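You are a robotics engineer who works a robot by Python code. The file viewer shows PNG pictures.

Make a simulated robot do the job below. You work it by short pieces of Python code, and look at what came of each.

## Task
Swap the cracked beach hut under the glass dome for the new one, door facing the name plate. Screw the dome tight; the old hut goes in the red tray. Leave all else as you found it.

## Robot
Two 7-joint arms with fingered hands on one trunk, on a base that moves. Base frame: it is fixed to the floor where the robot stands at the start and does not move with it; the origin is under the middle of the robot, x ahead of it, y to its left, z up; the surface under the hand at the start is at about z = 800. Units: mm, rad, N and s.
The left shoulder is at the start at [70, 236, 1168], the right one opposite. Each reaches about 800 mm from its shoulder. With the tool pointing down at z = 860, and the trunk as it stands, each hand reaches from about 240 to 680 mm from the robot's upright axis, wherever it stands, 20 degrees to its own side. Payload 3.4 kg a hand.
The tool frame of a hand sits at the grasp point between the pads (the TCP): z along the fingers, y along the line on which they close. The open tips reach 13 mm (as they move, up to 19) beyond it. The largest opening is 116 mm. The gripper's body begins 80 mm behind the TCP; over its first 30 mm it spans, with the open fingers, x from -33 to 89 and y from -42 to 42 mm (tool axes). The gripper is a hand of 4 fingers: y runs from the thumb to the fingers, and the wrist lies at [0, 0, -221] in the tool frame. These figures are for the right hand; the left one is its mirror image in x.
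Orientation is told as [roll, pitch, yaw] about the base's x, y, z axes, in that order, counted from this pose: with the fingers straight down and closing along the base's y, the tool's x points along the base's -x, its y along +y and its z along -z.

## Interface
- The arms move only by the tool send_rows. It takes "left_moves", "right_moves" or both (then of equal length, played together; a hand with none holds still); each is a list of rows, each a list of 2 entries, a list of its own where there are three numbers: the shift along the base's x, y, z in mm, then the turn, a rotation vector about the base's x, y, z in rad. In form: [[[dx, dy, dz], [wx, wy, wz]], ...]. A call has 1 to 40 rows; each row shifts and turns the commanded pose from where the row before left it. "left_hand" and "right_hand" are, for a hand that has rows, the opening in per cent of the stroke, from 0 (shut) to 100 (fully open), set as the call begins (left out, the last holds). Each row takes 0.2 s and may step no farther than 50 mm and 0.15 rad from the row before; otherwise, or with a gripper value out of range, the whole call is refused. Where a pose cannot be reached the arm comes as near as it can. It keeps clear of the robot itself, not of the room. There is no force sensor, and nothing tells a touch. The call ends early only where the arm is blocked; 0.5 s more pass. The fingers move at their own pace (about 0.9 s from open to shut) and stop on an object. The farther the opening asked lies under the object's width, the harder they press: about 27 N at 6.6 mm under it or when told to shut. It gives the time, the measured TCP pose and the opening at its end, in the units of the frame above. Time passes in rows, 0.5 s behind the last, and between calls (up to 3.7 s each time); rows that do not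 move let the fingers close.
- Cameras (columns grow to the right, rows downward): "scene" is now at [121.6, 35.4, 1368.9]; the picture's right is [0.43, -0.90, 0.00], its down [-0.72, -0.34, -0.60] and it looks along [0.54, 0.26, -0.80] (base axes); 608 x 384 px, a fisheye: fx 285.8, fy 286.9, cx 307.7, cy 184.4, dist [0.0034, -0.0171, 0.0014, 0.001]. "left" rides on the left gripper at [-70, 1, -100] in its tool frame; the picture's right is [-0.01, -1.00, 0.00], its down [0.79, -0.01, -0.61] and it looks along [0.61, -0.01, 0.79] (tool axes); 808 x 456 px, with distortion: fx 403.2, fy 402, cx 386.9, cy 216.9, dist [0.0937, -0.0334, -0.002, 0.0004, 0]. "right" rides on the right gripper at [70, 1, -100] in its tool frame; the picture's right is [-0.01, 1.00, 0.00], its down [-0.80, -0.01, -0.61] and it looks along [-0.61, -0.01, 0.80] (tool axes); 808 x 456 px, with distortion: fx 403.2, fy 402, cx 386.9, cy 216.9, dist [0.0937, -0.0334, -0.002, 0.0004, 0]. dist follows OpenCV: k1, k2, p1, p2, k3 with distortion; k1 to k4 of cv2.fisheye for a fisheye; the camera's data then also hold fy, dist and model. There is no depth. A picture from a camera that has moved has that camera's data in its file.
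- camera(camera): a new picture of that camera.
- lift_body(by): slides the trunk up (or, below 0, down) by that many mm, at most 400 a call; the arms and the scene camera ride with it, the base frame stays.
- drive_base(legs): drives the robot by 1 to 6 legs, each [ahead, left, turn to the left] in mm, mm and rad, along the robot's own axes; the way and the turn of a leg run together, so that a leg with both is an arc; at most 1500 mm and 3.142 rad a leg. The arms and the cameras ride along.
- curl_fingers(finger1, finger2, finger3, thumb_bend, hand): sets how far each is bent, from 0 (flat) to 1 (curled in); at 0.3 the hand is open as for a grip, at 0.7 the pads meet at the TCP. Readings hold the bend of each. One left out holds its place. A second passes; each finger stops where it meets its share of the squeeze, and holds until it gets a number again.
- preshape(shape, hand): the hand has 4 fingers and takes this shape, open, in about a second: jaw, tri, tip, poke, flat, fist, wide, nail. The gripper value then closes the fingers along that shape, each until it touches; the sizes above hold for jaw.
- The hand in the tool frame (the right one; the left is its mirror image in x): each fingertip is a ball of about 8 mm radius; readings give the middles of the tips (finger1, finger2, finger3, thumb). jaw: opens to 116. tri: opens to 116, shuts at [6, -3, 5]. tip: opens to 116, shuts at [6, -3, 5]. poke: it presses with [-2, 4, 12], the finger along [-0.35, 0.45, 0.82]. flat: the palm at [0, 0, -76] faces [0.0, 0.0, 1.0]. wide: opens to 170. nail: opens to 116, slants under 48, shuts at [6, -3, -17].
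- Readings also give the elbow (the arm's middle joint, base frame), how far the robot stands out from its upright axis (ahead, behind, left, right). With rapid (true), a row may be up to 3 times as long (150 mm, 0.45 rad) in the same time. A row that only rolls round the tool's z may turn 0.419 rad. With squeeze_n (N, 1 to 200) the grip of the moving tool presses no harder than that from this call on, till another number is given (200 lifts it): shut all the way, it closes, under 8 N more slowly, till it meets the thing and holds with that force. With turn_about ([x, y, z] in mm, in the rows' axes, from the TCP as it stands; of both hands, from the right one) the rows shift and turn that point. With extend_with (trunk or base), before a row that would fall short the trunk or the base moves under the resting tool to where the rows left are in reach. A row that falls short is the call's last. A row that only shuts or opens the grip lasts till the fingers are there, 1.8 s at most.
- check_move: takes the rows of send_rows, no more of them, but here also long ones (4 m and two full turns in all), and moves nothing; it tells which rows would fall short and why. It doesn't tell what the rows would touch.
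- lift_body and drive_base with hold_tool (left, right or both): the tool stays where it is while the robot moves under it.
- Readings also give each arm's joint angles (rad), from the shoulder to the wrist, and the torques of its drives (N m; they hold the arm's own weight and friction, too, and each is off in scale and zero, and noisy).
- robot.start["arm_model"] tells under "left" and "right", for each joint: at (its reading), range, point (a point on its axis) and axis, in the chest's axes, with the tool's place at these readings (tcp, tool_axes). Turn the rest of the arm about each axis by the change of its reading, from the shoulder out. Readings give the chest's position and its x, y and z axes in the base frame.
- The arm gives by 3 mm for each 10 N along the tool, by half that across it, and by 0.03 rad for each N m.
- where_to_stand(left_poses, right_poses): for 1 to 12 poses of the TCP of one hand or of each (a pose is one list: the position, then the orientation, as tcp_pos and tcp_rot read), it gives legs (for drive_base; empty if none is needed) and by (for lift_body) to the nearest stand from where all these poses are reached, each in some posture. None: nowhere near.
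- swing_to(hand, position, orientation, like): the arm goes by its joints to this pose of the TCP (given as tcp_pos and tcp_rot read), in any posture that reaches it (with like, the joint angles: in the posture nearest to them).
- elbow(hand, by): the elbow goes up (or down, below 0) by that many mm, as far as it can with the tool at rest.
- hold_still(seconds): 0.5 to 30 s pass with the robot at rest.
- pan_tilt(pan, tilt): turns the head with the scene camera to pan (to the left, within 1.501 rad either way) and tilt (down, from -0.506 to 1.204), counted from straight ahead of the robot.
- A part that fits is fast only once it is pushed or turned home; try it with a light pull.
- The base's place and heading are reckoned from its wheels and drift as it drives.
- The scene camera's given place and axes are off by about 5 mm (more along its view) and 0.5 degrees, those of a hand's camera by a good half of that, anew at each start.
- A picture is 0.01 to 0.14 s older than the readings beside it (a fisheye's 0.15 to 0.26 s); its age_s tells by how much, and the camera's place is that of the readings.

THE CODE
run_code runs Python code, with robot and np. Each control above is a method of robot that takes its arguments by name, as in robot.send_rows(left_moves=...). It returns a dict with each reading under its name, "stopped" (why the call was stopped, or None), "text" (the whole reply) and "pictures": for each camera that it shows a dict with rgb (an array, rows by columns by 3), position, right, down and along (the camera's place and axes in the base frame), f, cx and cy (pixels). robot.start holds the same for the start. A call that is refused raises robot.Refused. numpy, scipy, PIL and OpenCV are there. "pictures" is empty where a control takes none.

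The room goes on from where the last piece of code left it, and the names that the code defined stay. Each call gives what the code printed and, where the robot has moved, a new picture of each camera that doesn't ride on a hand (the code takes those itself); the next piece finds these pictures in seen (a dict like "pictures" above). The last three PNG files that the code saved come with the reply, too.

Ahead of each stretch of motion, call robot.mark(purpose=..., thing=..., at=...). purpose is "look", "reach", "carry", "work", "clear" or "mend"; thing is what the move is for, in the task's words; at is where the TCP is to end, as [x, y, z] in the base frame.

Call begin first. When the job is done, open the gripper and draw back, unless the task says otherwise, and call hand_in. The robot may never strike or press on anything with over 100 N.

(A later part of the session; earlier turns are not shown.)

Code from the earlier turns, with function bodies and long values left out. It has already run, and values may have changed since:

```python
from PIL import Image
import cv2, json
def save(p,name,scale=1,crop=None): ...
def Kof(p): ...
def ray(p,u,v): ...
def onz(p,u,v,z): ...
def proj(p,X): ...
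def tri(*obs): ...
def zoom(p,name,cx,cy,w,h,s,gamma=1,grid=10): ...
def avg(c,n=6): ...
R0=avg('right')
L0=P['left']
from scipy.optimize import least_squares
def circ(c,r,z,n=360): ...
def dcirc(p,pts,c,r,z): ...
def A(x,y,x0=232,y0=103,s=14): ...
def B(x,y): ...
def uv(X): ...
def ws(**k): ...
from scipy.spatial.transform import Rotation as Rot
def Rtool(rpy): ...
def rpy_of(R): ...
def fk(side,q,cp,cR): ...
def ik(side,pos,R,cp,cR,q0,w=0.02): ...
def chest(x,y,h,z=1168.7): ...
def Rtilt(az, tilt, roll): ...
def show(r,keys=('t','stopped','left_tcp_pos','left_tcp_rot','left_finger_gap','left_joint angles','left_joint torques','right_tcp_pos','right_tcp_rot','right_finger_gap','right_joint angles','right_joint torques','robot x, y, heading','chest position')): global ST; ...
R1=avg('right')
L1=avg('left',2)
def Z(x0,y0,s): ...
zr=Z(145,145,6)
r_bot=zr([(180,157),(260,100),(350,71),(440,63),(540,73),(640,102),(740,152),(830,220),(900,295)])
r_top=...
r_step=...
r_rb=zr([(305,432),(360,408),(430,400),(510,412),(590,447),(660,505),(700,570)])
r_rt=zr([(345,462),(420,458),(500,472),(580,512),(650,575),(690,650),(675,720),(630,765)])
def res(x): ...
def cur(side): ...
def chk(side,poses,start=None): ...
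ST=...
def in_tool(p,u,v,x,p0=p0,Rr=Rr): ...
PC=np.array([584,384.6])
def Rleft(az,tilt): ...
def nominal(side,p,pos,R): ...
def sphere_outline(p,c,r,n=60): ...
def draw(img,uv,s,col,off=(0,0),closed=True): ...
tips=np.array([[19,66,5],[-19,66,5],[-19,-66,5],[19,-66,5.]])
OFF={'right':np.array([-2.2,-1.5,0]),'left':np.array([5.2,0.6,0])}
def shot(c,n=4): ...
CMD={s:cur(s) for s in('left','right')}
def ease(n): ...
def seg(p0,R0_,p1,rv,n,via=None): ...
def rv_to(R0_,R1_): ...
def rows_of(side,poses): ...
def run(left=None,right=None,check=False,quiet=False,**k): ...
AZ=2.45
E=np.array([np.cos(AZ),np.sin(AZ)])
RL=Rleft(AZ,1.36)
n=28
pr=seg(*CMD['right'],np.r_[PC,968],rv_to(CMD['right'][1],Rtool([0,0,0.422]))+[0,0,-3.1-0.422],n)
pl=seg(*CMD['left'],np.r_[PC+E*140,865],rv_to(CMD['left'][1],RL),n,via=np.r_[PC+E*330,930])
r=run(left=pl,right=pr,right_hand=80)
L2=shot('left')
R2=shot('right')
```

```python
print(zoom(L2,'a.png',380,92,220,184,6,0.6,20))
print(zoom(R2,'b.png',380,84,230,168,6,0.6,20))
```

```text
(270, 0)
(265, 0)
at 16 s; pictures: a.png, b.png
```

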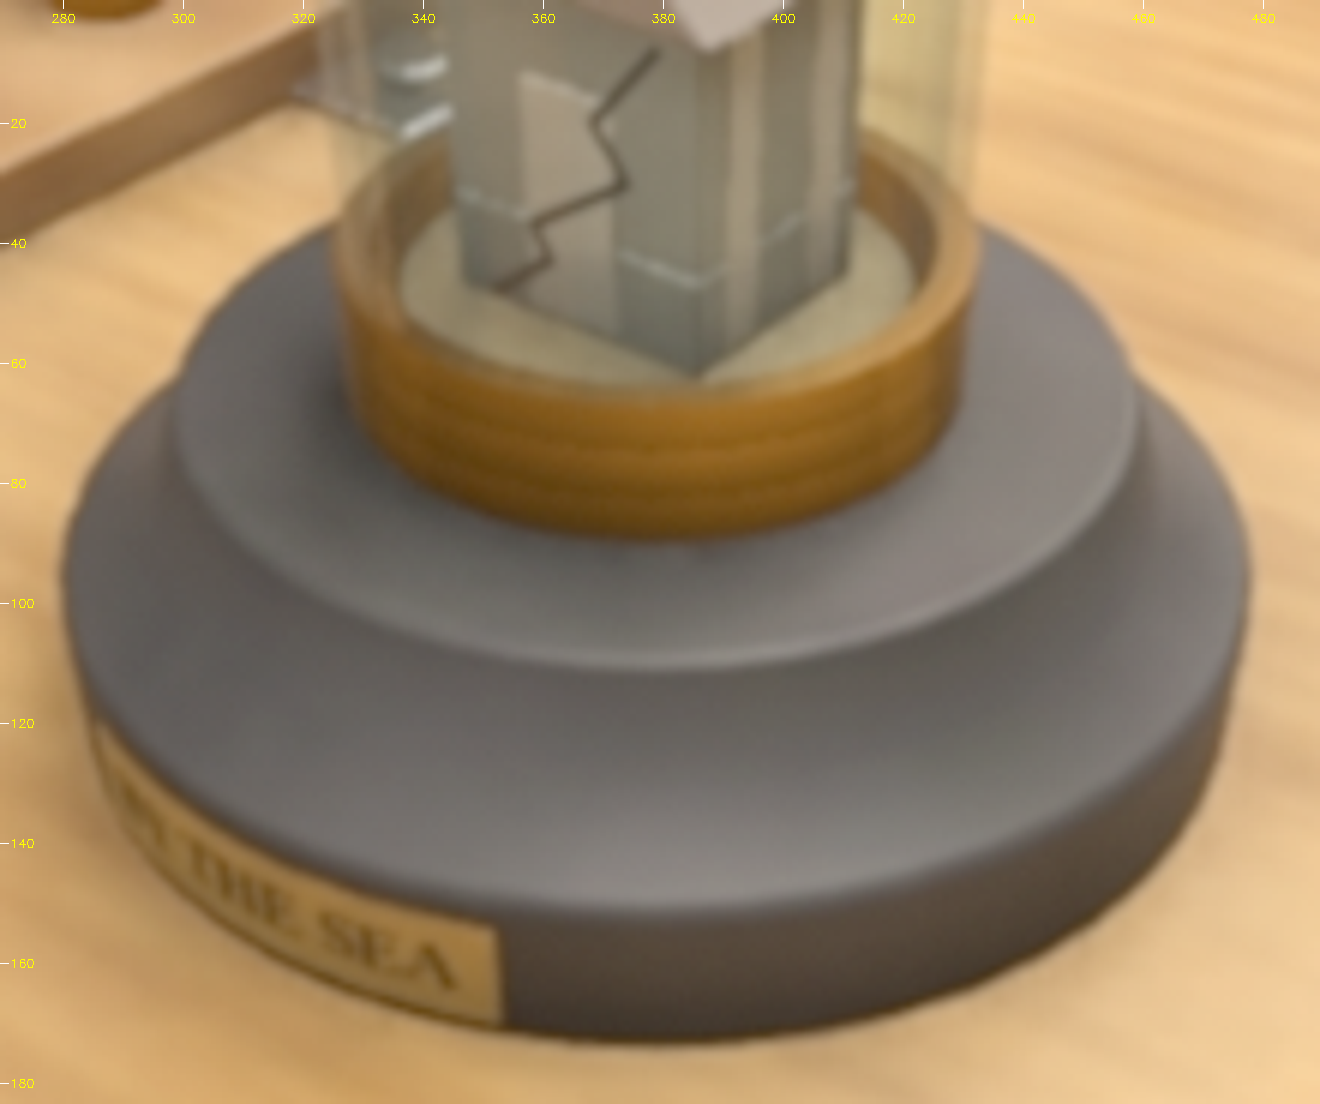

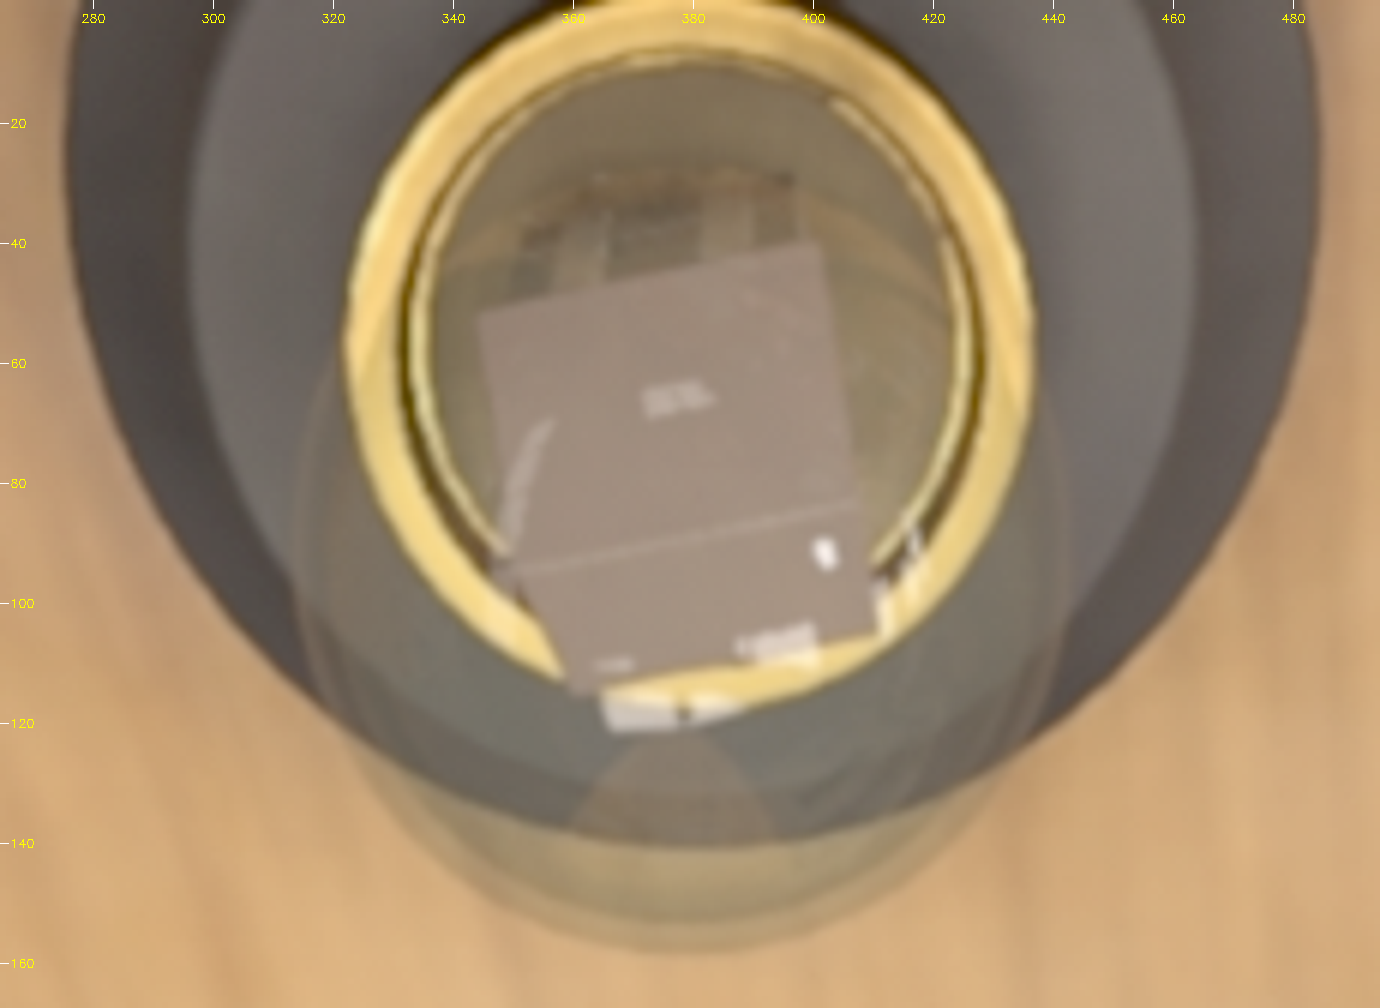

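```python
def corr(p,c):
    q=dict(p);q['position']=p['position']+OFF[c][0]*p['right']+OFF[c][1]*p['down']+OFF[c][2]*p['along'];return q
R1c=corr(R1,'right')
zl=Z(270,0,6);z2=Z(265,0,6)
l_bot=zl([(130,840),(250,940),(400,1005),(550,1038),(660,1046),(800,1032),(950,992),(1080,925),(1180,830)])
l_top=zl([(110,445),(66,540),(75,660),(200,790),(400,880),(660,912),(900,882),(1100,795),(1220,690),(1250,570),(1205,440)])
l_step=zl([(260,270),(190,350),(178,430),(240,535),(400,628),(660,670),(900,632),(1070,540),(1137,420),(1100,310),(1020,238)])
l_rb=zl([(360,420),(450,495),(560,532),(660,541),(780,526),(880,485),(950,420)])
l_rt=zl([(335,260),(400,345),(520,390),(660,405),(800,385),(920,330),(980,245)])
r2_top=z2([(72,10),(64,160),(90,370),(170,555),(300,705),(480,810),(690,850),(900,815),(1080,705),(1210,545),(1295,350),(1322,150),(1312,20)])
r2_step=z2([(240,15),(200,130),(188,260),(210,410),(270,545),(1140,20),(1185,140),(1197,260),(1170,420),(1115,545)])
r2_rt=z2([(560,15),(440,130),(368,250),(345,350),(368,480),(450,600),(550,675),(700,710),(850,665),(960,570),(1020,450),(1036,340),(1010,225),(930,110),(820,22)])
def dpx(p,pts,c,r,z):
    uv=proj(p,circ(c,r,z,720));out=[]
    for q in pts:
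        X=onz(p,*q,z);sg=np.sign(np.hypot(X[0]-c[0],X[1]-c[1])-r);i=np.argmin(np.hypot(*(uv-q).T));t=uv[(i+1)%719]-uv[i-1];t/=np.linalg.norm(t);d=np.array(q)-uv[i]
        out.append(sg*abs(t[0]*d[1]-t[1]*d[0]))
    return out
def shift(p,d): q=dict(p);q['position']=p['position']+d;return q
def res(x,w=0.6):
    c=x[:2];a,b,l=shift(R1c,x[9:12]),shift(R2,x[12:15]),shift(L2,x[15:18])
    return np.r_[dpx(a,r_bot,c,x[3],x[2])+dpx(a,r_top,c,x[3],x[4])+dpx(a,r_step,c,x[5],x[6])+dpx(a,r_rb,c,x[7],x[6])+dpx(a,r_rt,c,x[7],x[8])
      +dpx(l,l_bot,c,x[3],x[2])+dpx(l,l_top,c,x[3],x[4])+dpx(l,l_step,c,x[5],x[6])+dpx(l,l_rb,c,x[7],x[6])+dpx(l,l_rt,c,x[7],x[8])
      +dpx(b,r2_top,c,x[3],x[4])+dpx(b,r2_step,c,x[5],x[6])+dpx(b,r2_rt,c,x[7],x[8]),x[9:]*w]
o=least_squares(res,np.r_[584,385,800,60,815,46,832,29,844,np.zeros(9)]);print(o.x.round(1),np.std(o.fun).round(2),np.abs(o.fun).max())
G=o.x;c=G[:2]
a,b,l=shift(R1c,G[9:12]),shift(R2,G[12:15]),shift(L2,G[15:18])
def oncyl(p,u,v,c,r):
    oo,d=ray(p,u,v);f=oo[:2]-c;A_=d[:2]@d[:2];B_=f@d[:2];t=(-B_-np.sqrt(max(0,B_*B_-A_*(f@f-r*r))))/A_;X=oo+t*d;return np.degrees(np.arctan2(*(X[:2]-c)[::-1])).round(1),X[2].round(1)
print('plate',[oncyl(l,*q,c,G[3]+.3) for q in zl([(497,930),(503,1022),(100,728),(110,795)])])
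for z in (835,838,841):
    print(z,[onz(l,*q,z).round(1) for q in zl([(463,280),(700,378),(850,272)])])
print('eave corner',tri((l,*zl([(708,52)])[0]),(b,*z2([(568,695)])[0])),tri((l,*zl([(708,52)])[0]),(a,*zr([(490,690)])[0])))
print('ridge door end',tri((a,*zr([(467,867)])[0]),(b,*z2([(505,577)])[0])),'far eave',tri((a,*zr([(500,868)])[0]),(b,*z2([(478,315)])[0])))
for z in(868,):print([onz(b,*q,z).round(1) for q in z2([(478,315),(820,242),(880,632),(568,695)])])
for zc in (884,888,892):
  print(zc,[round(float(np.linalg.norm(np.cross(np.r_[c,zc]-ray(p,*q)[0],ray(p,*q)[1]))),1) for p,qs in[(a,zr([(560,980),(500,1060),(420,1115),(340,1135)])),(b,z2([(293,560),(400,820),(690,955),(980,810),(1072,560)]))] for q in qs])
```

```text
[ 5.865e+02  3.847e+02  7.988e+02  6.050e+01  8.141e+02  4.650e+01
  8.303e+02  2.980e+01  8.440e+02  1.000e+00  2.800e+00  1.300e+00
 -1.600e+00 -4.600e+00 -6.000e-01  6.000e-01  1.800e+00 -7.000e-01] 0.82 2.788225736311225
plate [(np.float64(127.7), np.float64(810.9)), (np.float64(127.6), np.float64(799.9)), (np.float64(78.9), np.float64(809.7)), (np.float64(76.4), np.float64(799.9))]
835 [array([605.7, 393.7, 835. ]), array([577. , 387.1, 835. ]), array([583.2, 362.8, 835. ])]
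838 [array([600.7, 397. , 838. ]), array([572.7, 390.6, 838. ]), array([578.8, 367. , 838. ])]
841 [array([595.7, 400.4, 841. ]), array([568.5, 394.1, 841. ]), array([574.4, 371.1, 841. ])]
eave corner (array([567.81201164, 394.3374477 , 868.23455961]), [0.3, 0.3]) (array([567.67275082, 394.0586817 , 868.19864777]), [0.1, 0.1])
ridge door end (array([583.2426273 , 398.60179009, 881.7780333 ]), [0.0, 0.0]) far eave (array([598.46804823, 401.1345088 , 868.22543543]), [0.1, 0.1])
[array([598.4, 401.2, 868. ]), array([604.6, 375. , 868. ]), array([574.4, 368.1, 868. ]), array([567.9, 394.5, 868. ])]
884 [29.0, 30.1, 30.9, 30.7, 29.3, 29.7, 30.2, 29.8, 29.2]
888 [28.6, 28.5, 28.4, 27.7, 28.7, 28.2, 28.2, 28.4, 28.7]
892 [28.5, 27.2, 26.2, 24.8, 28.2, 26.7, 26.3, 27.0, 28.3]
at 16 s; pictures: none, as the robot has not moved
```

```python
np.set_printoptions(suppress=True,linewidth=150)
for nm,p,pos,R in [('R0',R0,np.array([445.9,88.5,984.1]),Rtool([-0.002,-0.001,0.001])),('R1',R1,np.array([397.2,446.5,984.3]),Rtool([-0.001,0.003,0.422])),('R2',R2,*R2['tcp']),('L0',L0,np.array([308.4,448.9,1082.7]),Rtool([0,0.001,0.001])),('L1',L1,np.array([123.1,714.9,1083.1]),Rtool([0,0.002,0.424])),('L2',L2,*L2['tcp'])]:
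    print(nm,(R.T@(p.get('pos_raw',p['position'])-pos)).round(1),(R.T@p['along']).round(4),(R.T@p['right']).round(4))
cp,cR=np.array(ST['chest position']),np.array(ST['chest axes']).T
print(ST['chest position'],ST['chest axes'],ST['robot x, y, heading'])
for s in('left','right'): print(s,fk(s,ST[s+'_joint angles'],cp,cR)[0].round(1),ST[s+'_tcp_pos'])
```

```text
R0 [ 67.3   3.2 -99.4] [-0.6067 -0.0053  0.7949] [-0.0097  1.     -0.0007]
R1 [ 69.6   0.6 -99.5] [-0.6072 -0.006   0.7946] [-0.0083  0.9999  0.0013]
R2 [ 69.7  -0.4 -99.7] [-0.6067 -0.0035  0.7948] [-0.0093  1.     -0.0027]
L0 [ -70.2   -0.4 -100.4] [ 0.6061 -0.005   0.7954] [-0.008  -1.     -0.0003]
L1 [-70.9   2.5 -99.1] [ 0.6052 -0.006   0.796 ] [-0.0084 -0.9999 -0.0011]
L2 [-70.   -0.1 -98.7] [ 0.6063 -0.0047  0.7952] [-0.0097 -1.      0.0014]
[29.0, 183.6, 1167.0] [[0.912, 0.4102, -0.003], [-0.4102, 0.912, -0.0008], [0.0024, 0.0019, 1.0]] [21.2, 183.8, 0.422]
left [475.  471.6 865.6] [476.6, 474.3, 864.6]
right [583.6 381.2 969.7] [584.8, 382.7, 968.4]
at 16 s; pictures: none, as the robot has not moved
```

```python
MO={'right':(np.array([69.7,1,-99.7]),np.array([-0.6069,-0.005,0.7948]),np.array([-0.009,1,-0.0007])),'left':(np.array([-70.2,1,-99.6]),np.array([0.6059,-0.0052,0.7955]),np.array([-0.0087,-1,0.]))}
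def tool_from_cam(c,p):
    o,al,ri=MO[c];al=al/np.linalg.norm(al);ri=ri-al*(al@ri);ri/=np.linalg.norm(ri)
    Ct=np.stack([ri,np.cross(al,ri),al],1);Cw=np.stack([p['right'],p['down'],p['along']],1)
    R=Rot.from_matrix(Cw@Ct.T).as_matrix();return p.get('pos_raw',p['position'])-R@o,R
def raw(p): q=dict(p);q['position']=p.get('pos_raw',p['position']);return q
ims=[]
for side,p,g in [('right',R1,66),('right',R2,54.3),('left',L1,66)]:
    p=raw(p);pos,R=tool_from_cam(side,p);print(side,pos.round(1),rpy_of(R).round(4))
    img=cv2.resize((255*(p['rgb'][85:275]/255.)**.55).astype(np.uint8),None,fx=2,fy=2,interpolation=cv2.INTER_CUBIC)
    for t in [[19,g,5],[-19,g,5],[-19,-g,5],[19,-g,5.]]: draw(img,sphere_outline(p,pos+R@t,8),2,(255,0,0),(0,85))
    ims.append(img)
Image.fromarray(np.vstack(ims)).save('a.png')
def res(x,w=0.6):
    c=x[:2];a,b,l=shift(raw(R1),x[9:12]),shift(raw(R2),x[12:15]),shift(raw(L2),x[15:18])
    return np.r_[dpx(a,r_bot,c,x[3],x[2])+dpx(a,r_top,c,x[3],x[4])+dpx(a,r_step,c,x[5],x[6])+dpx(a,r_rb,c,x[7],x[6])+dpx(a,r_rt,c,x[7],x[8])
      +dpx(l,l_bot,c,x[3],x[2])+dpx(l,l_top,c,x[3],x[4])+dpx(l,l_step,c,x[5],x[6])+dpx(l,l_rb,c,x[7],x[6])+dpx(l,l_rt,c,x[7],x[8])
      +dpx(b,r2_top,c,x[3],x[4])+dpx(b,r2_step,c,x[5],x[6])+dpx(b,r2_rt,c,x[7],x[8]),x[9:]*w]
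o=least_squares(res,np.r_[584,385,800,60,815,46,832,29,844,np.zeros(9)]);print(o.x.round(1),np.std(o.fun).round(2))
for p,d in((R1,o.x[9:12]),(R2,o.x[12:15]),(L2,o.x[15:18])):print([round(d@p[k],1) for k in('right','down','along')])
```

```text
right [397.5 446.1 984.1] [-0.0029  0.0027  0.4228]
right [584.7 383.9 968.4] [ 0.002  -0.0019 -3.0972]
left [ 123.3  716.5 1082.6] [-0.0012  0.0011  0.4237]
[587.4 386.1 799.6  60.5 814.9  46.5 831.1  29.7 844.7   1.7   1.7   1.3   0.4  -1.1  -0.9  -2.   -0.6  -0.4] 0.78
[np.float64(0.9), np.float64(2.5), np.float64(0.3)]
[np.float64(1.1), np.float64(-0.8), np.float64(0.5)]
[np.float64(1.8), np.float64(1.2), np.float64(-0.5)]
at 16 s; pictures: a.png
```

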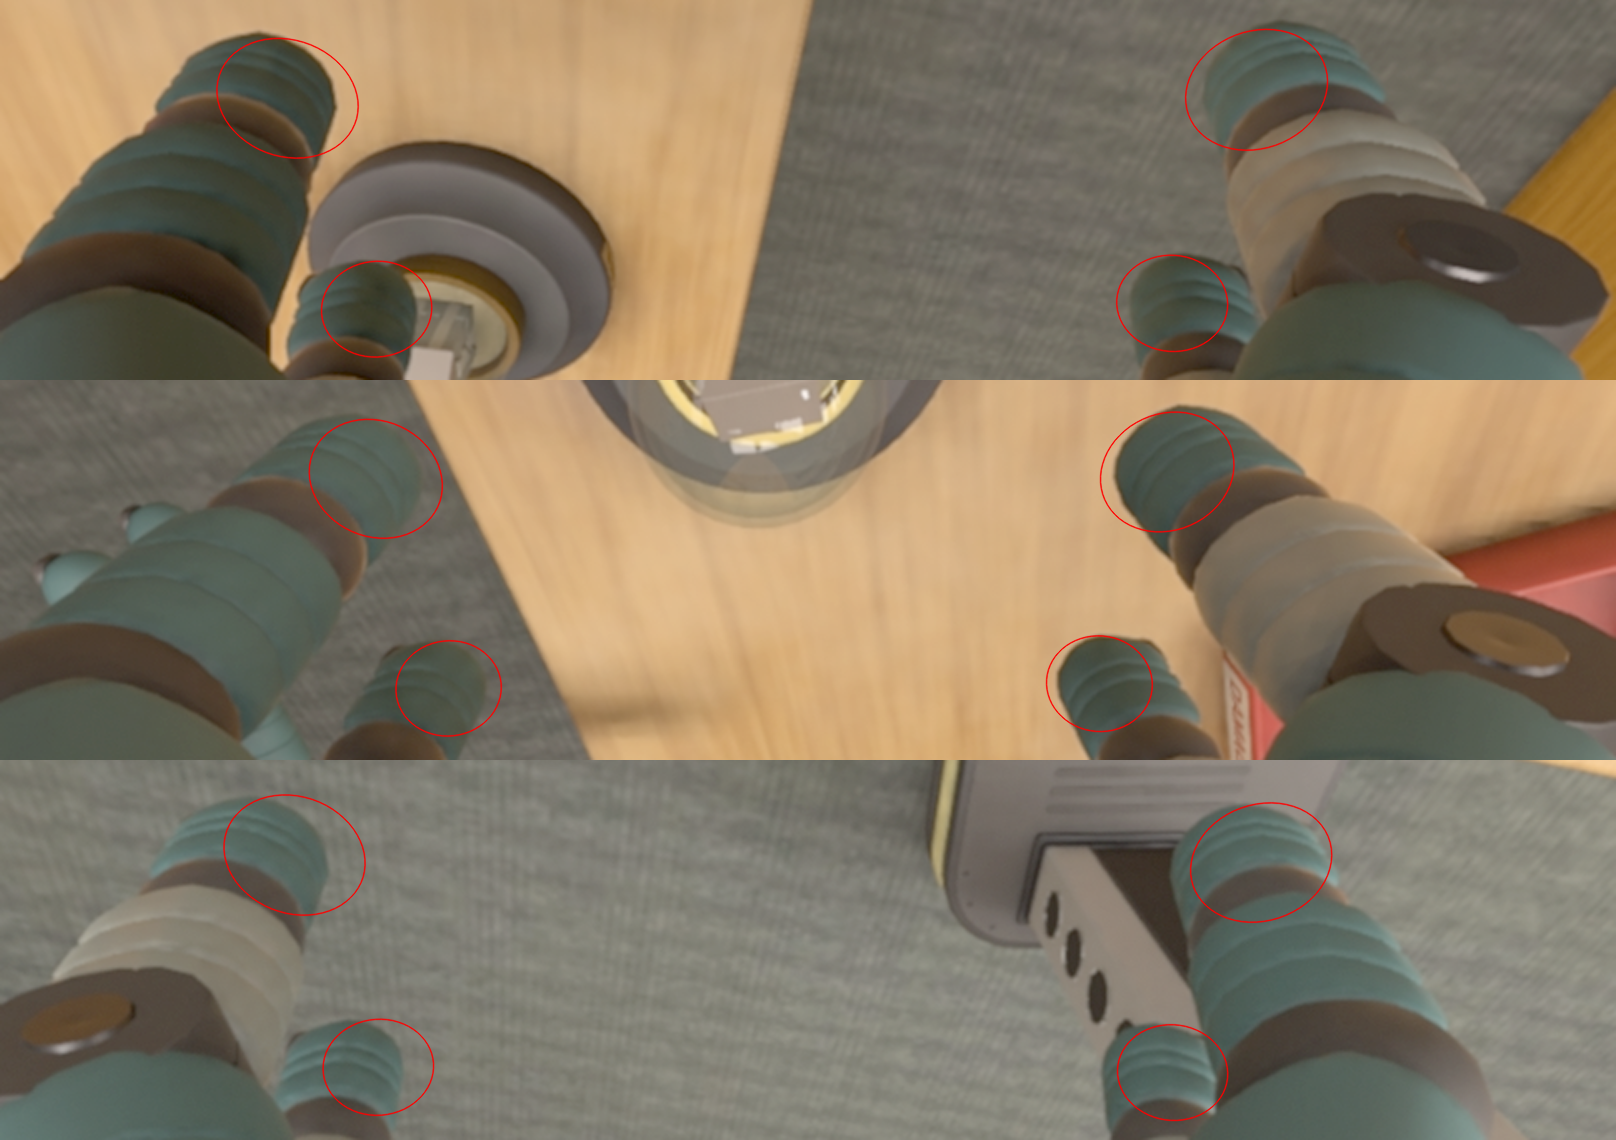

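```python
OFF={'right':np.array([0.8,0.7,0]),'left':np.array([3.3,0.3,0])}
PC=np.array([587.2,386.0])
n=10
pl=seg(*CMD['left'],np.r_[PC+E*13,831.5],[0,0,0],n,via=np.r_[PC+E*75,836])
pr=seg(*CMD['right'],np.r_[PC,880],[0,0,0],n,via=np.r_[PC,950])
run(left=pl,right=pr,check=True)
```

```text
{'left_moves': (10, np.float64(16.7), np.float64(0.0)), 'right_moves': (10, np.float64(14.2), np.float64(0.0))}
left hand would fall short: row 8, 9 (row 8: joint 7 at its end (1 is at the shoulder); short by 6.0 mm and 0.0 rad; another posture of the arm reaches the last pose; with extend_with the robot looks for a place from which the rows are in reach)
left fingertips at the last pose, as now bent (base frame): [[629.0, 473.0, 854.0], [623.0, 478.0, 817.0], [503.0, 334.0, 816.0], [511.0, 328.0, 853.0]]
right fingertips at the last pose, as now bent (base frame): [[609.0, 332.0, 876.0], [571.0, 330.0, 876.0], [566.0, 438.0, 876.0], [604.0, 440.0, 876.0]]
at 16 s; pictures: scene
```

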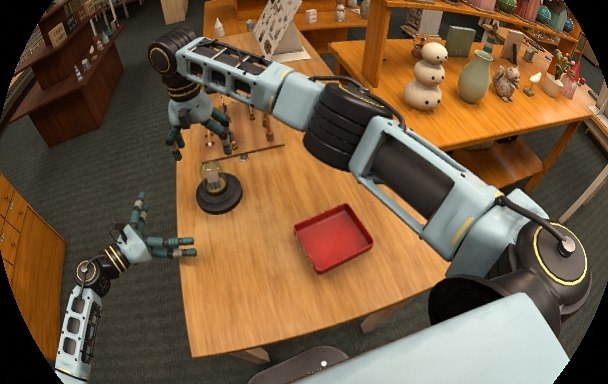

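```python
cp,cR=np.array(ST['chest position']),np.array(ST['chest axes']).T
for az in (2.55,2.62,2.7):
    e=np.array([np.cos(az),np.sin(az)]);R=Rleft(az,1.36)
    pl=seg(*CMD['left'],np.r_[PC+e*13,831.5],rv_to(CMD['left'][1],R),10,via=np.r_[PC+e*85,836])
    q=np.array(ST['left_joint angles'])
    for p_,R_ in pl: q,ee,er=ik('left',p_,R_,cp,cR,q)
    print(az,q.round(2),fk('left',q,cp,cR)[2][3].round());run(left=pl,right=pr,check=True)
```

```text
2.55 [ 0.47  0.29 -0.74  1.24 -1.28  0.47 -2.99] [ 99. 537. 939.]
{'left_moves': (10, np.float64(16.5), np.float64(0.012)), 'right_moves': (10, np.float64(14.2), np.float64(0.0))}
every row is in reach
left fingertips at the last pose, as now bent (base frame): [[620.0, 477.0, 854.0], [614.0, 482.0, 817.0], [509.0, 326.0, 816.0], [518.0, 321.0, 853.0]]
right fingertips at the last pose, as now bent (base frame): [[609.0, 332.0, 876.0], [571.0, 330.0, 876.0], [566.0, 438.0, 876.0], [604.0, 440.0, 876.0]]
2.62 [ 0.45  0.31 -0.78  1.3  -1.34  0.35 -2.89] [ 92. 539. 937.]
{'left_moves': (10, np.float64(16.5), np.float64(0.02)), 'right_moves': (10, np.float64(14.2), np.float64(0.0))}
every row is in reach
left fingertips at the last pose, as now bent (base frame): [[614.0, 479.0, 854.0], [607.0, 483.0, 817.0], [513.0, 320.0, 816.0], [522.0, 316.0, 853.0]]
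right fingertips at the last pose, as now bent (base frame): [[609.0, 332.0, 876.0], [571.0, 330.0, 876.0], [566.0, 438.0, 876.0], [604.0, 440.0, 876.0]]
2.7 [ 0.46  0.35 -0.87  1.36 -1.47  0.2  -2.7 ] [ 88. 547. 939.]
{'left_moves': (10, np.float64(16.5), np.float64(0.03)), 'right_moves': (10, np.float64(14.2), np.float64(0.0))}
every row is in reach
left fingertips at the last pose, as now bent (base frame): [[606.0, 481.0, 854.0], [599.0, 485.0, 817.0], [519.0, 315.0, 816.0], [528.0, 311.0, 853.0]]
right fingertips at the last pose, as now bent (base frame): [[609.0, 332.0, 876.0], [571.0, 330.0, 876.0], [566.0, 438.0, 876.0], [604.0, 440.0, 876.0]]
at 16 s; pictures: scene
```

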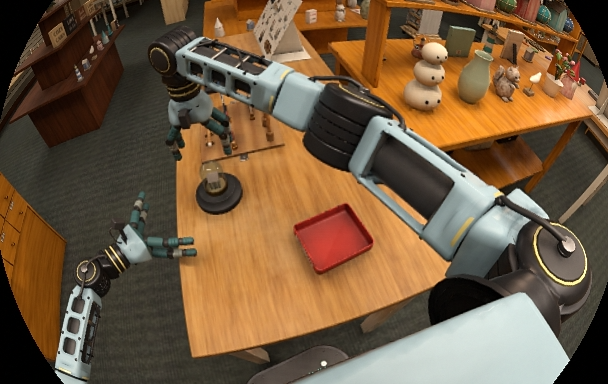

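```python
AZ=2.62;E=np.array([np.cos(AZ),np.sin(AZ)]);RL=Rleft(AZ,1.36)
pl=seg(*CMD['left'],np.r_[PC+E*13,831.5],rv_to(CMD['left'][1],RL),10,via=np.r_[PC+E*85,836])
robot.mark(purpose='reach',thing='glass dome and its plinth',at=[587,386,880])
r=run(left=pl,right=pr,left_hand=88,right_hand=64)
L3=shot('left');R3=shot('right')
print(tool_from_cam('left',L3)[0],tool_from_cam('right',R3)[0],rpy_of(tool_from_cam('right',R3)[1]))
save(L3,'l.png',1.8);save(R3,'r.png',1.8)
S=avg('scene',3);zoom(S,'s.png',200,180,160,160,6,0.8,20)
```

```text
t 18.3
stopped None
left_tcp_pos [574.5, 391.5, 833.4]
left_tcp_rot [0.019, -1.367, -0.545]
left_finger_gap 148.8
left_fingertips [[-18.6, 83.2, -5.9], [19.4, 82.4, -6.1], [18.6, -82.9, -6.4], [-19.6, -83.1, -5.8]]
left_joint angles [0.443, 0.314, -0.771, 1.318, -1.349, 0.354, -2.899]
left_joint torques [8.54, -1.06, 1.96, 6.95, 0.2, -0.25, 0.15]
right_tcp_pos [589.3, 384.0, 881.3]
right_tcp_rot [0.0, -0.002, -3.097]
right_finger_gap 73.2
right_fingertips [[19.0, 44.8, 4.9], [-18.6, 45.3, 5.4], [-19.0, -44.6, 4.4], [18.5, -45.2, 3.7]]
right_joint angles [1.267, -0.012, -1.089, 0.723, 1.007, -1.641, 2.588]
right_joint torques [16.14, -0.07, 2.58, 2.99, 0.01, 0.01, 0.06]
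[574.95153717 391.81056868 833.06235079] [588.55370574 384.52368825 880.32342854] [ 0.00223914 -0.00179708 -3.09789863]
at 18 s; pictures: scene, l.png, r.png, s.png
```

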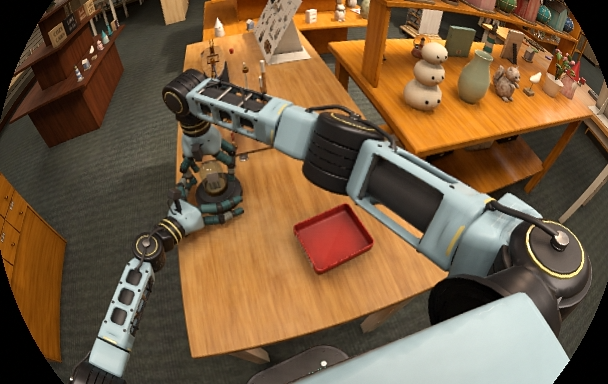

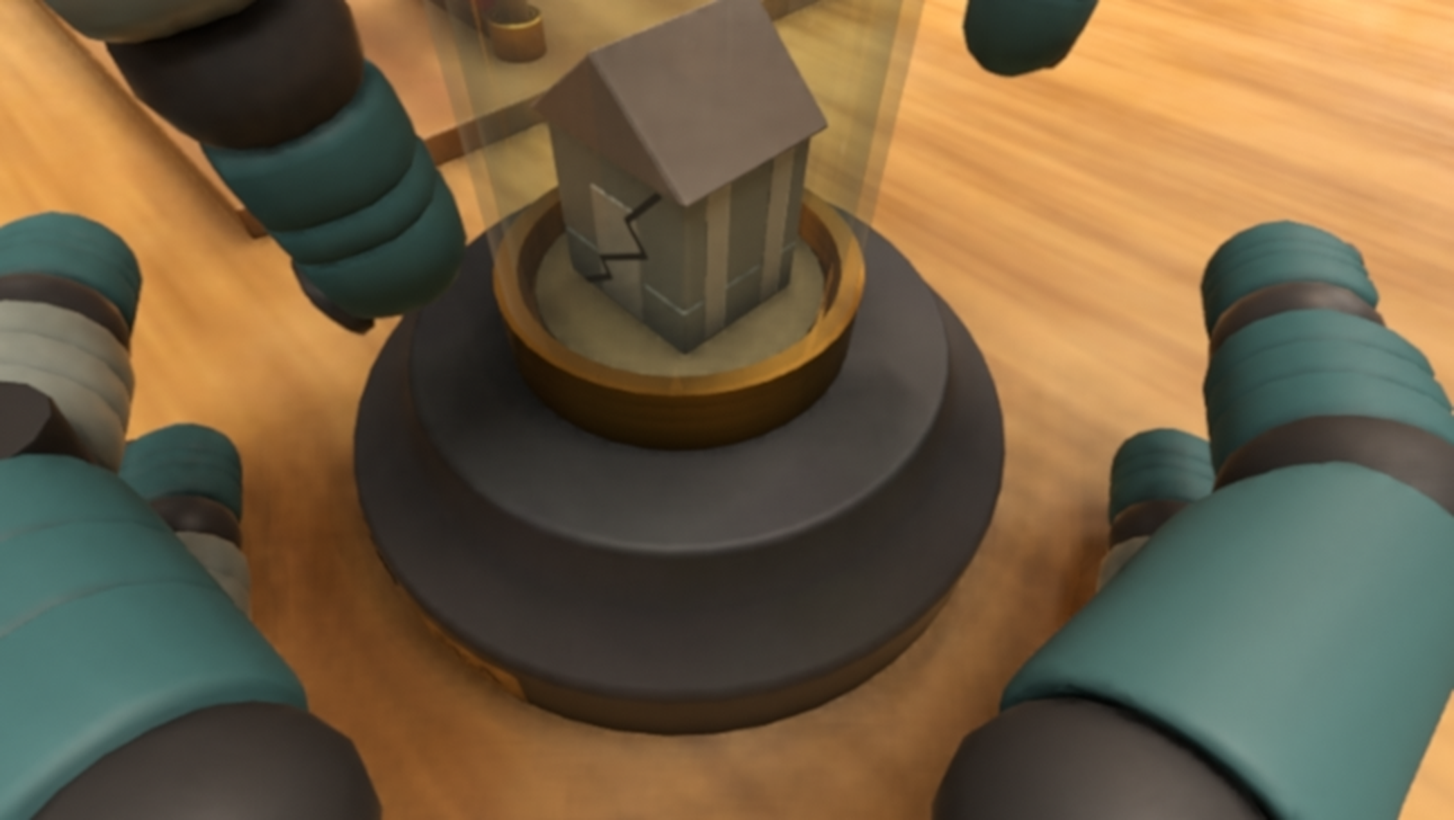

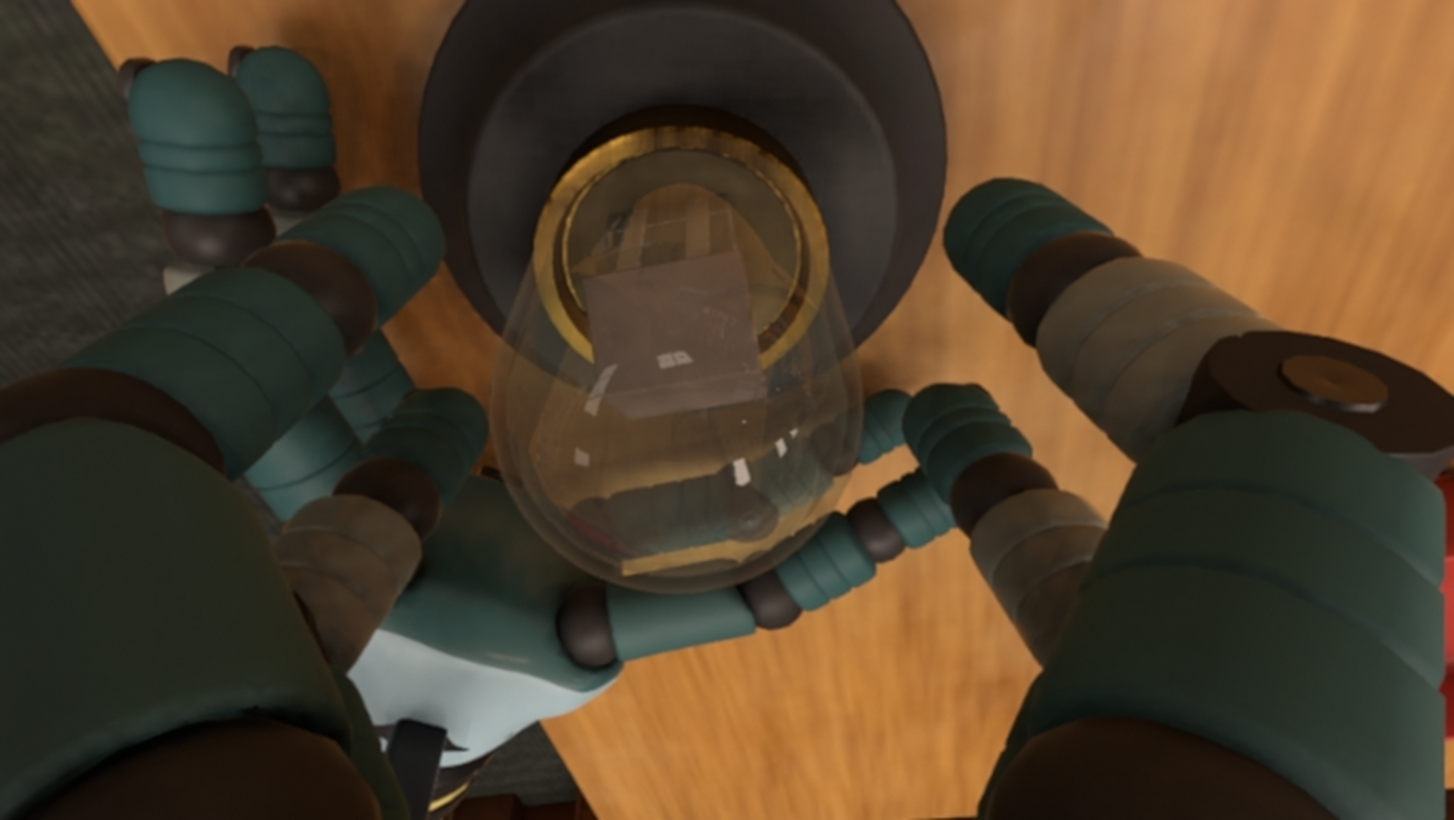

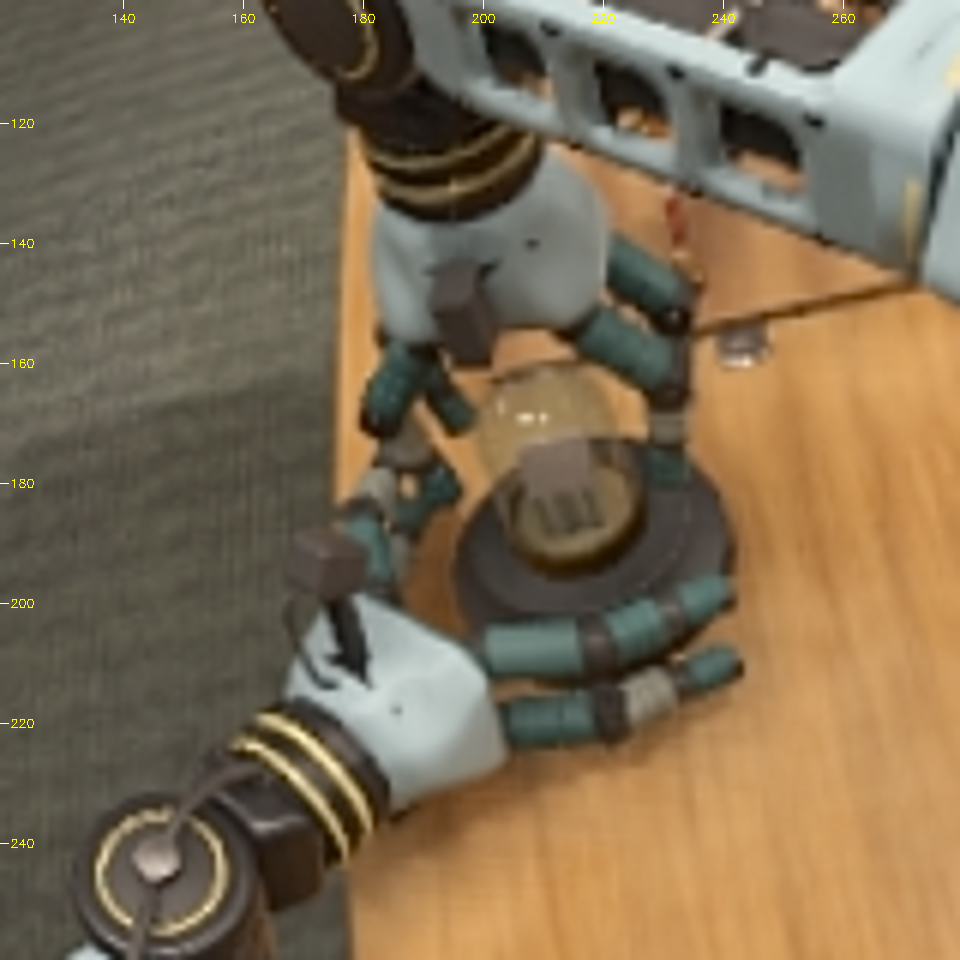

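```python
from scipy.ndimage import map_coordinates,gaussian_filter
from scipy.optimize import minimize
def edge_pts(p,c,r,z,a0,a1,n=24,w=3.0):
    g=gaussian_filter(p['rgb'].astype(float),(0.8,0.8,0));out=[]
    for a in np.radians(np.linspace(a0,a1,n)):
        rr=r+np.linspace(-w,w,61);uv=proj(p,np.stack([c[0]+rr*np.cos(a),c[1]+rr*np.sin(a),np.full(61,z)],1))
        if uv[:,1].min()<1 or uv[:,1].max()>454: continue
        v=np.stack([map_coordinates(g[...,k],[uv[:,1],uv[:,0]],order=1) for k in range(3)],1)
        d=np.linalg.norm(np.gradient(v,axis=0),axis=1);i=np.argmax(gaussian_filter(d,1.5));out.append(tuple(uv[i]))
    return out
def fitc(p,sets,c0,show_=None):
    pts=[(edge_pts(p,c0,r,z,a0,a1),r,z) for r,z,a0,a1 in sets]
    o=least_squares(lambda c:np.concatenate([dcirc(p,q,c,r,z) for q,r,z in pts]),c0,loss='soft_l1',f_scale=.3)
    if show_:
        img=cv2.resize((255*(p['rgb']/255.)**.6).astype(np.uint8),None,fx=2,fy=2,interpolation=cv2.INTER_CUBIC)
        for r,z in[(60.5,799.6),(60.5,814.9),(46.5,831.1),(29.7,831.1),(29.7,844.7)]: draw(img,proj(p,circ(o.x,r,z)),2,(0,255,0))
        for q,_,_ in pts:
            for u,v in q: cv2.circle(img,(int(2*u+.5),int(2*v+.5)),2,(255,0,0),-1)
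        Image.fromarray(img[:,300:1250]).save(show_)
    return o.x.round(2),np.median(np.abs(o.fun)).round(2)
print(fitc(R3,[(60.5,814.9,30,100),(60.5,814.9,-130,-30),(29.7,844.7,50,130),(29.7,844.7,-130,-50),(29.7,831.1,-30,30)],PC,'a.png'))
print(fitc(L3,[(60.5,814.9,40,80),(60.5,814.9,220,270),(46.5,831.1,130,200),(29.7,831.1,100,200),(60.5,799.6,135,200)],PC,'b.png'))
```

```text
(array([585.42, 385.92]), np.float64(0.6))
(array([585.51, 385.64]), np.float64(0.4))
at 18 s; pictures: a.png, b.png
```

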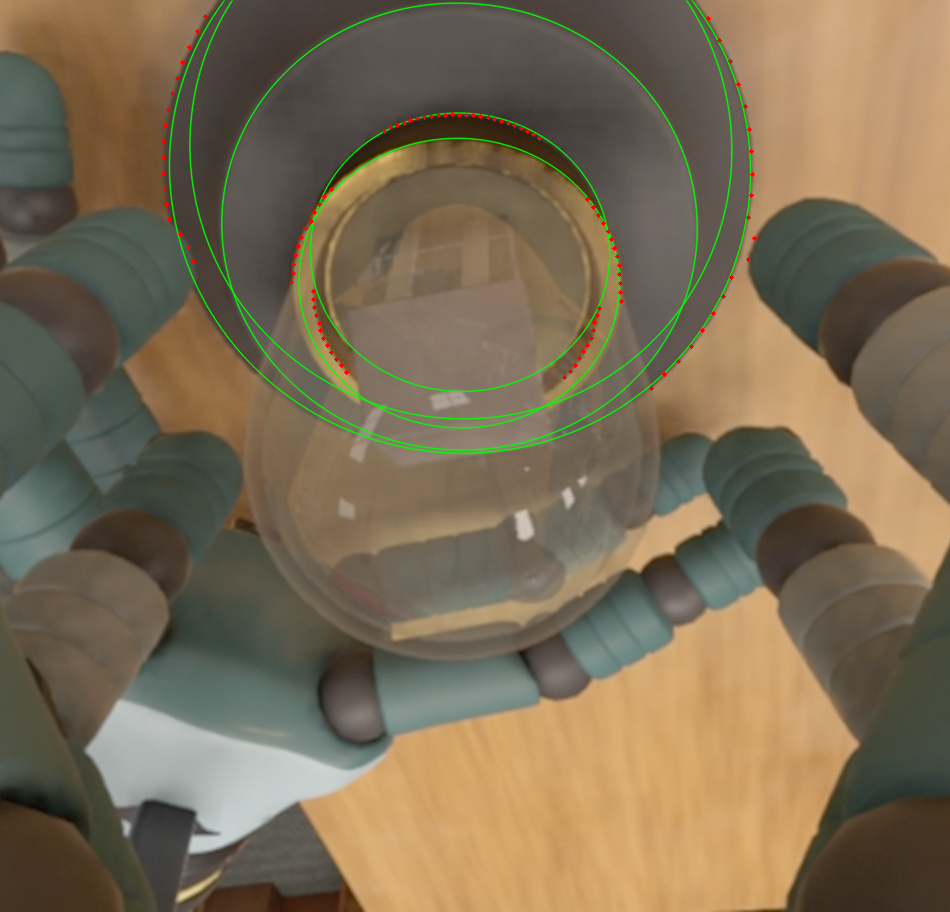

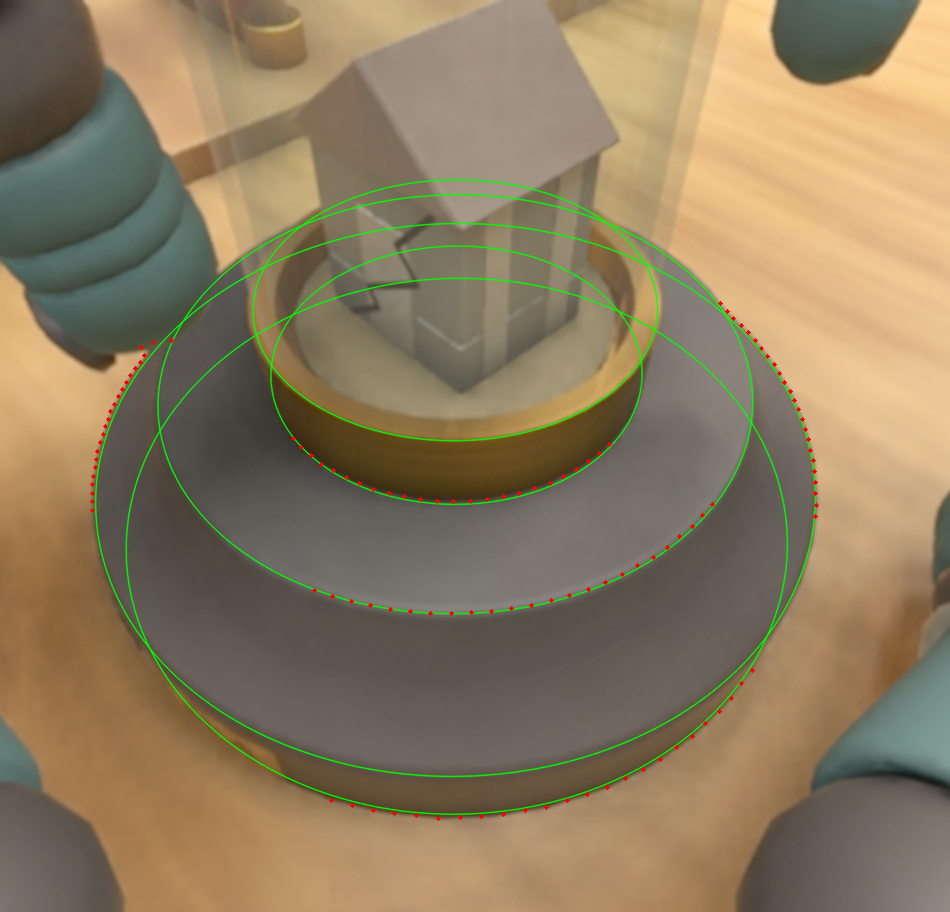

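```python
PC=np.array([585.5,385.8])
def hold(side,n,d=(0,0,0)): return [(CMD[side][0]+np.array(d)*min(1,(i+1)/2),CMD[side][1]) for i in range(n)]
robot.mark(purpose='work',thing='plinth of the glass dome (steady it)',at=[575,392,831])
r=run(left=hold('left',4,(-0.3,0.3,-1.5)),right=hold('right',4,(-2.3,1.0,0)),left_hand=62)
print(r['left_bend'])
L4=shot('left');R4=shot('right')
print(tool_from_cam('left',L4)[0],tool_from_cam('right',R4)[0])
LS=[(60.5,814.9,60,80),(60.5,814.9,220,250),(46.5,831.1,130,200),(29.7,831.1,100,200)]
print(fitc(L4,LS,PC))
print(fitc(R4,[(60.5,814.9,20,50),(60.5,814.9,-90,-30),(29.7,844.7,50,130),(29.7,844.7,-130,-50),(29.7,831.1,-30,30)],PC))
save(L4,'l.png',1.6);save(R4,'r.png',1.6)
```

```text
t 20.9
stopped None
left_tcp_pos [574.7, 392.9, 831.3]
left_tcp_rot [0.001, -1.364, -0.524]
left_finger_gap 104.8
left_fingertips [[-19.3, 61.6, 5.6], [18.9, 64.0, 3.8], [19.1, -63.9, 3.0], [-18.5, -61.6, 4.2]]
left_joint angles [0.442, 0.312, -0.771, 1.314, -1.349, 0.349, -2.897]
left_joint torques [8.33, 0.89, 2.37, 6.08, 0.05, -0.45, 0.14]
right_tcp_pos [586.0, 385.4, 880.1]
right_tcp_rot [0.0, -0.002, -3.097]
right_finger_gap 73.2
right_fingertips [[19.0, 44.8, 4.9], [-18.6, 45.3, 5.4], [-19.0, -44.6, 4.4], [18.5, -45.2, 3.7]]
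right_joint angles [1.262, -0.012, -1.089, 0.733, 1.005, -1.642, 2.599]
right_joint torques [16.71, -1.05, 2.77, 2.62, 0.1, 0.03, -0.01]
[0.33, 0.32, 0.31, 0.34]
[573.41615851 392.45609626 829.63671345] [586.26219878 385.67191455 879.11210721]
(array([583.53, 387.07]), np.float64(0.27))
(array([583.78, 385.05]), np.float64(1.03))
at 21 s; pictures: scene, l.png, r.png
```

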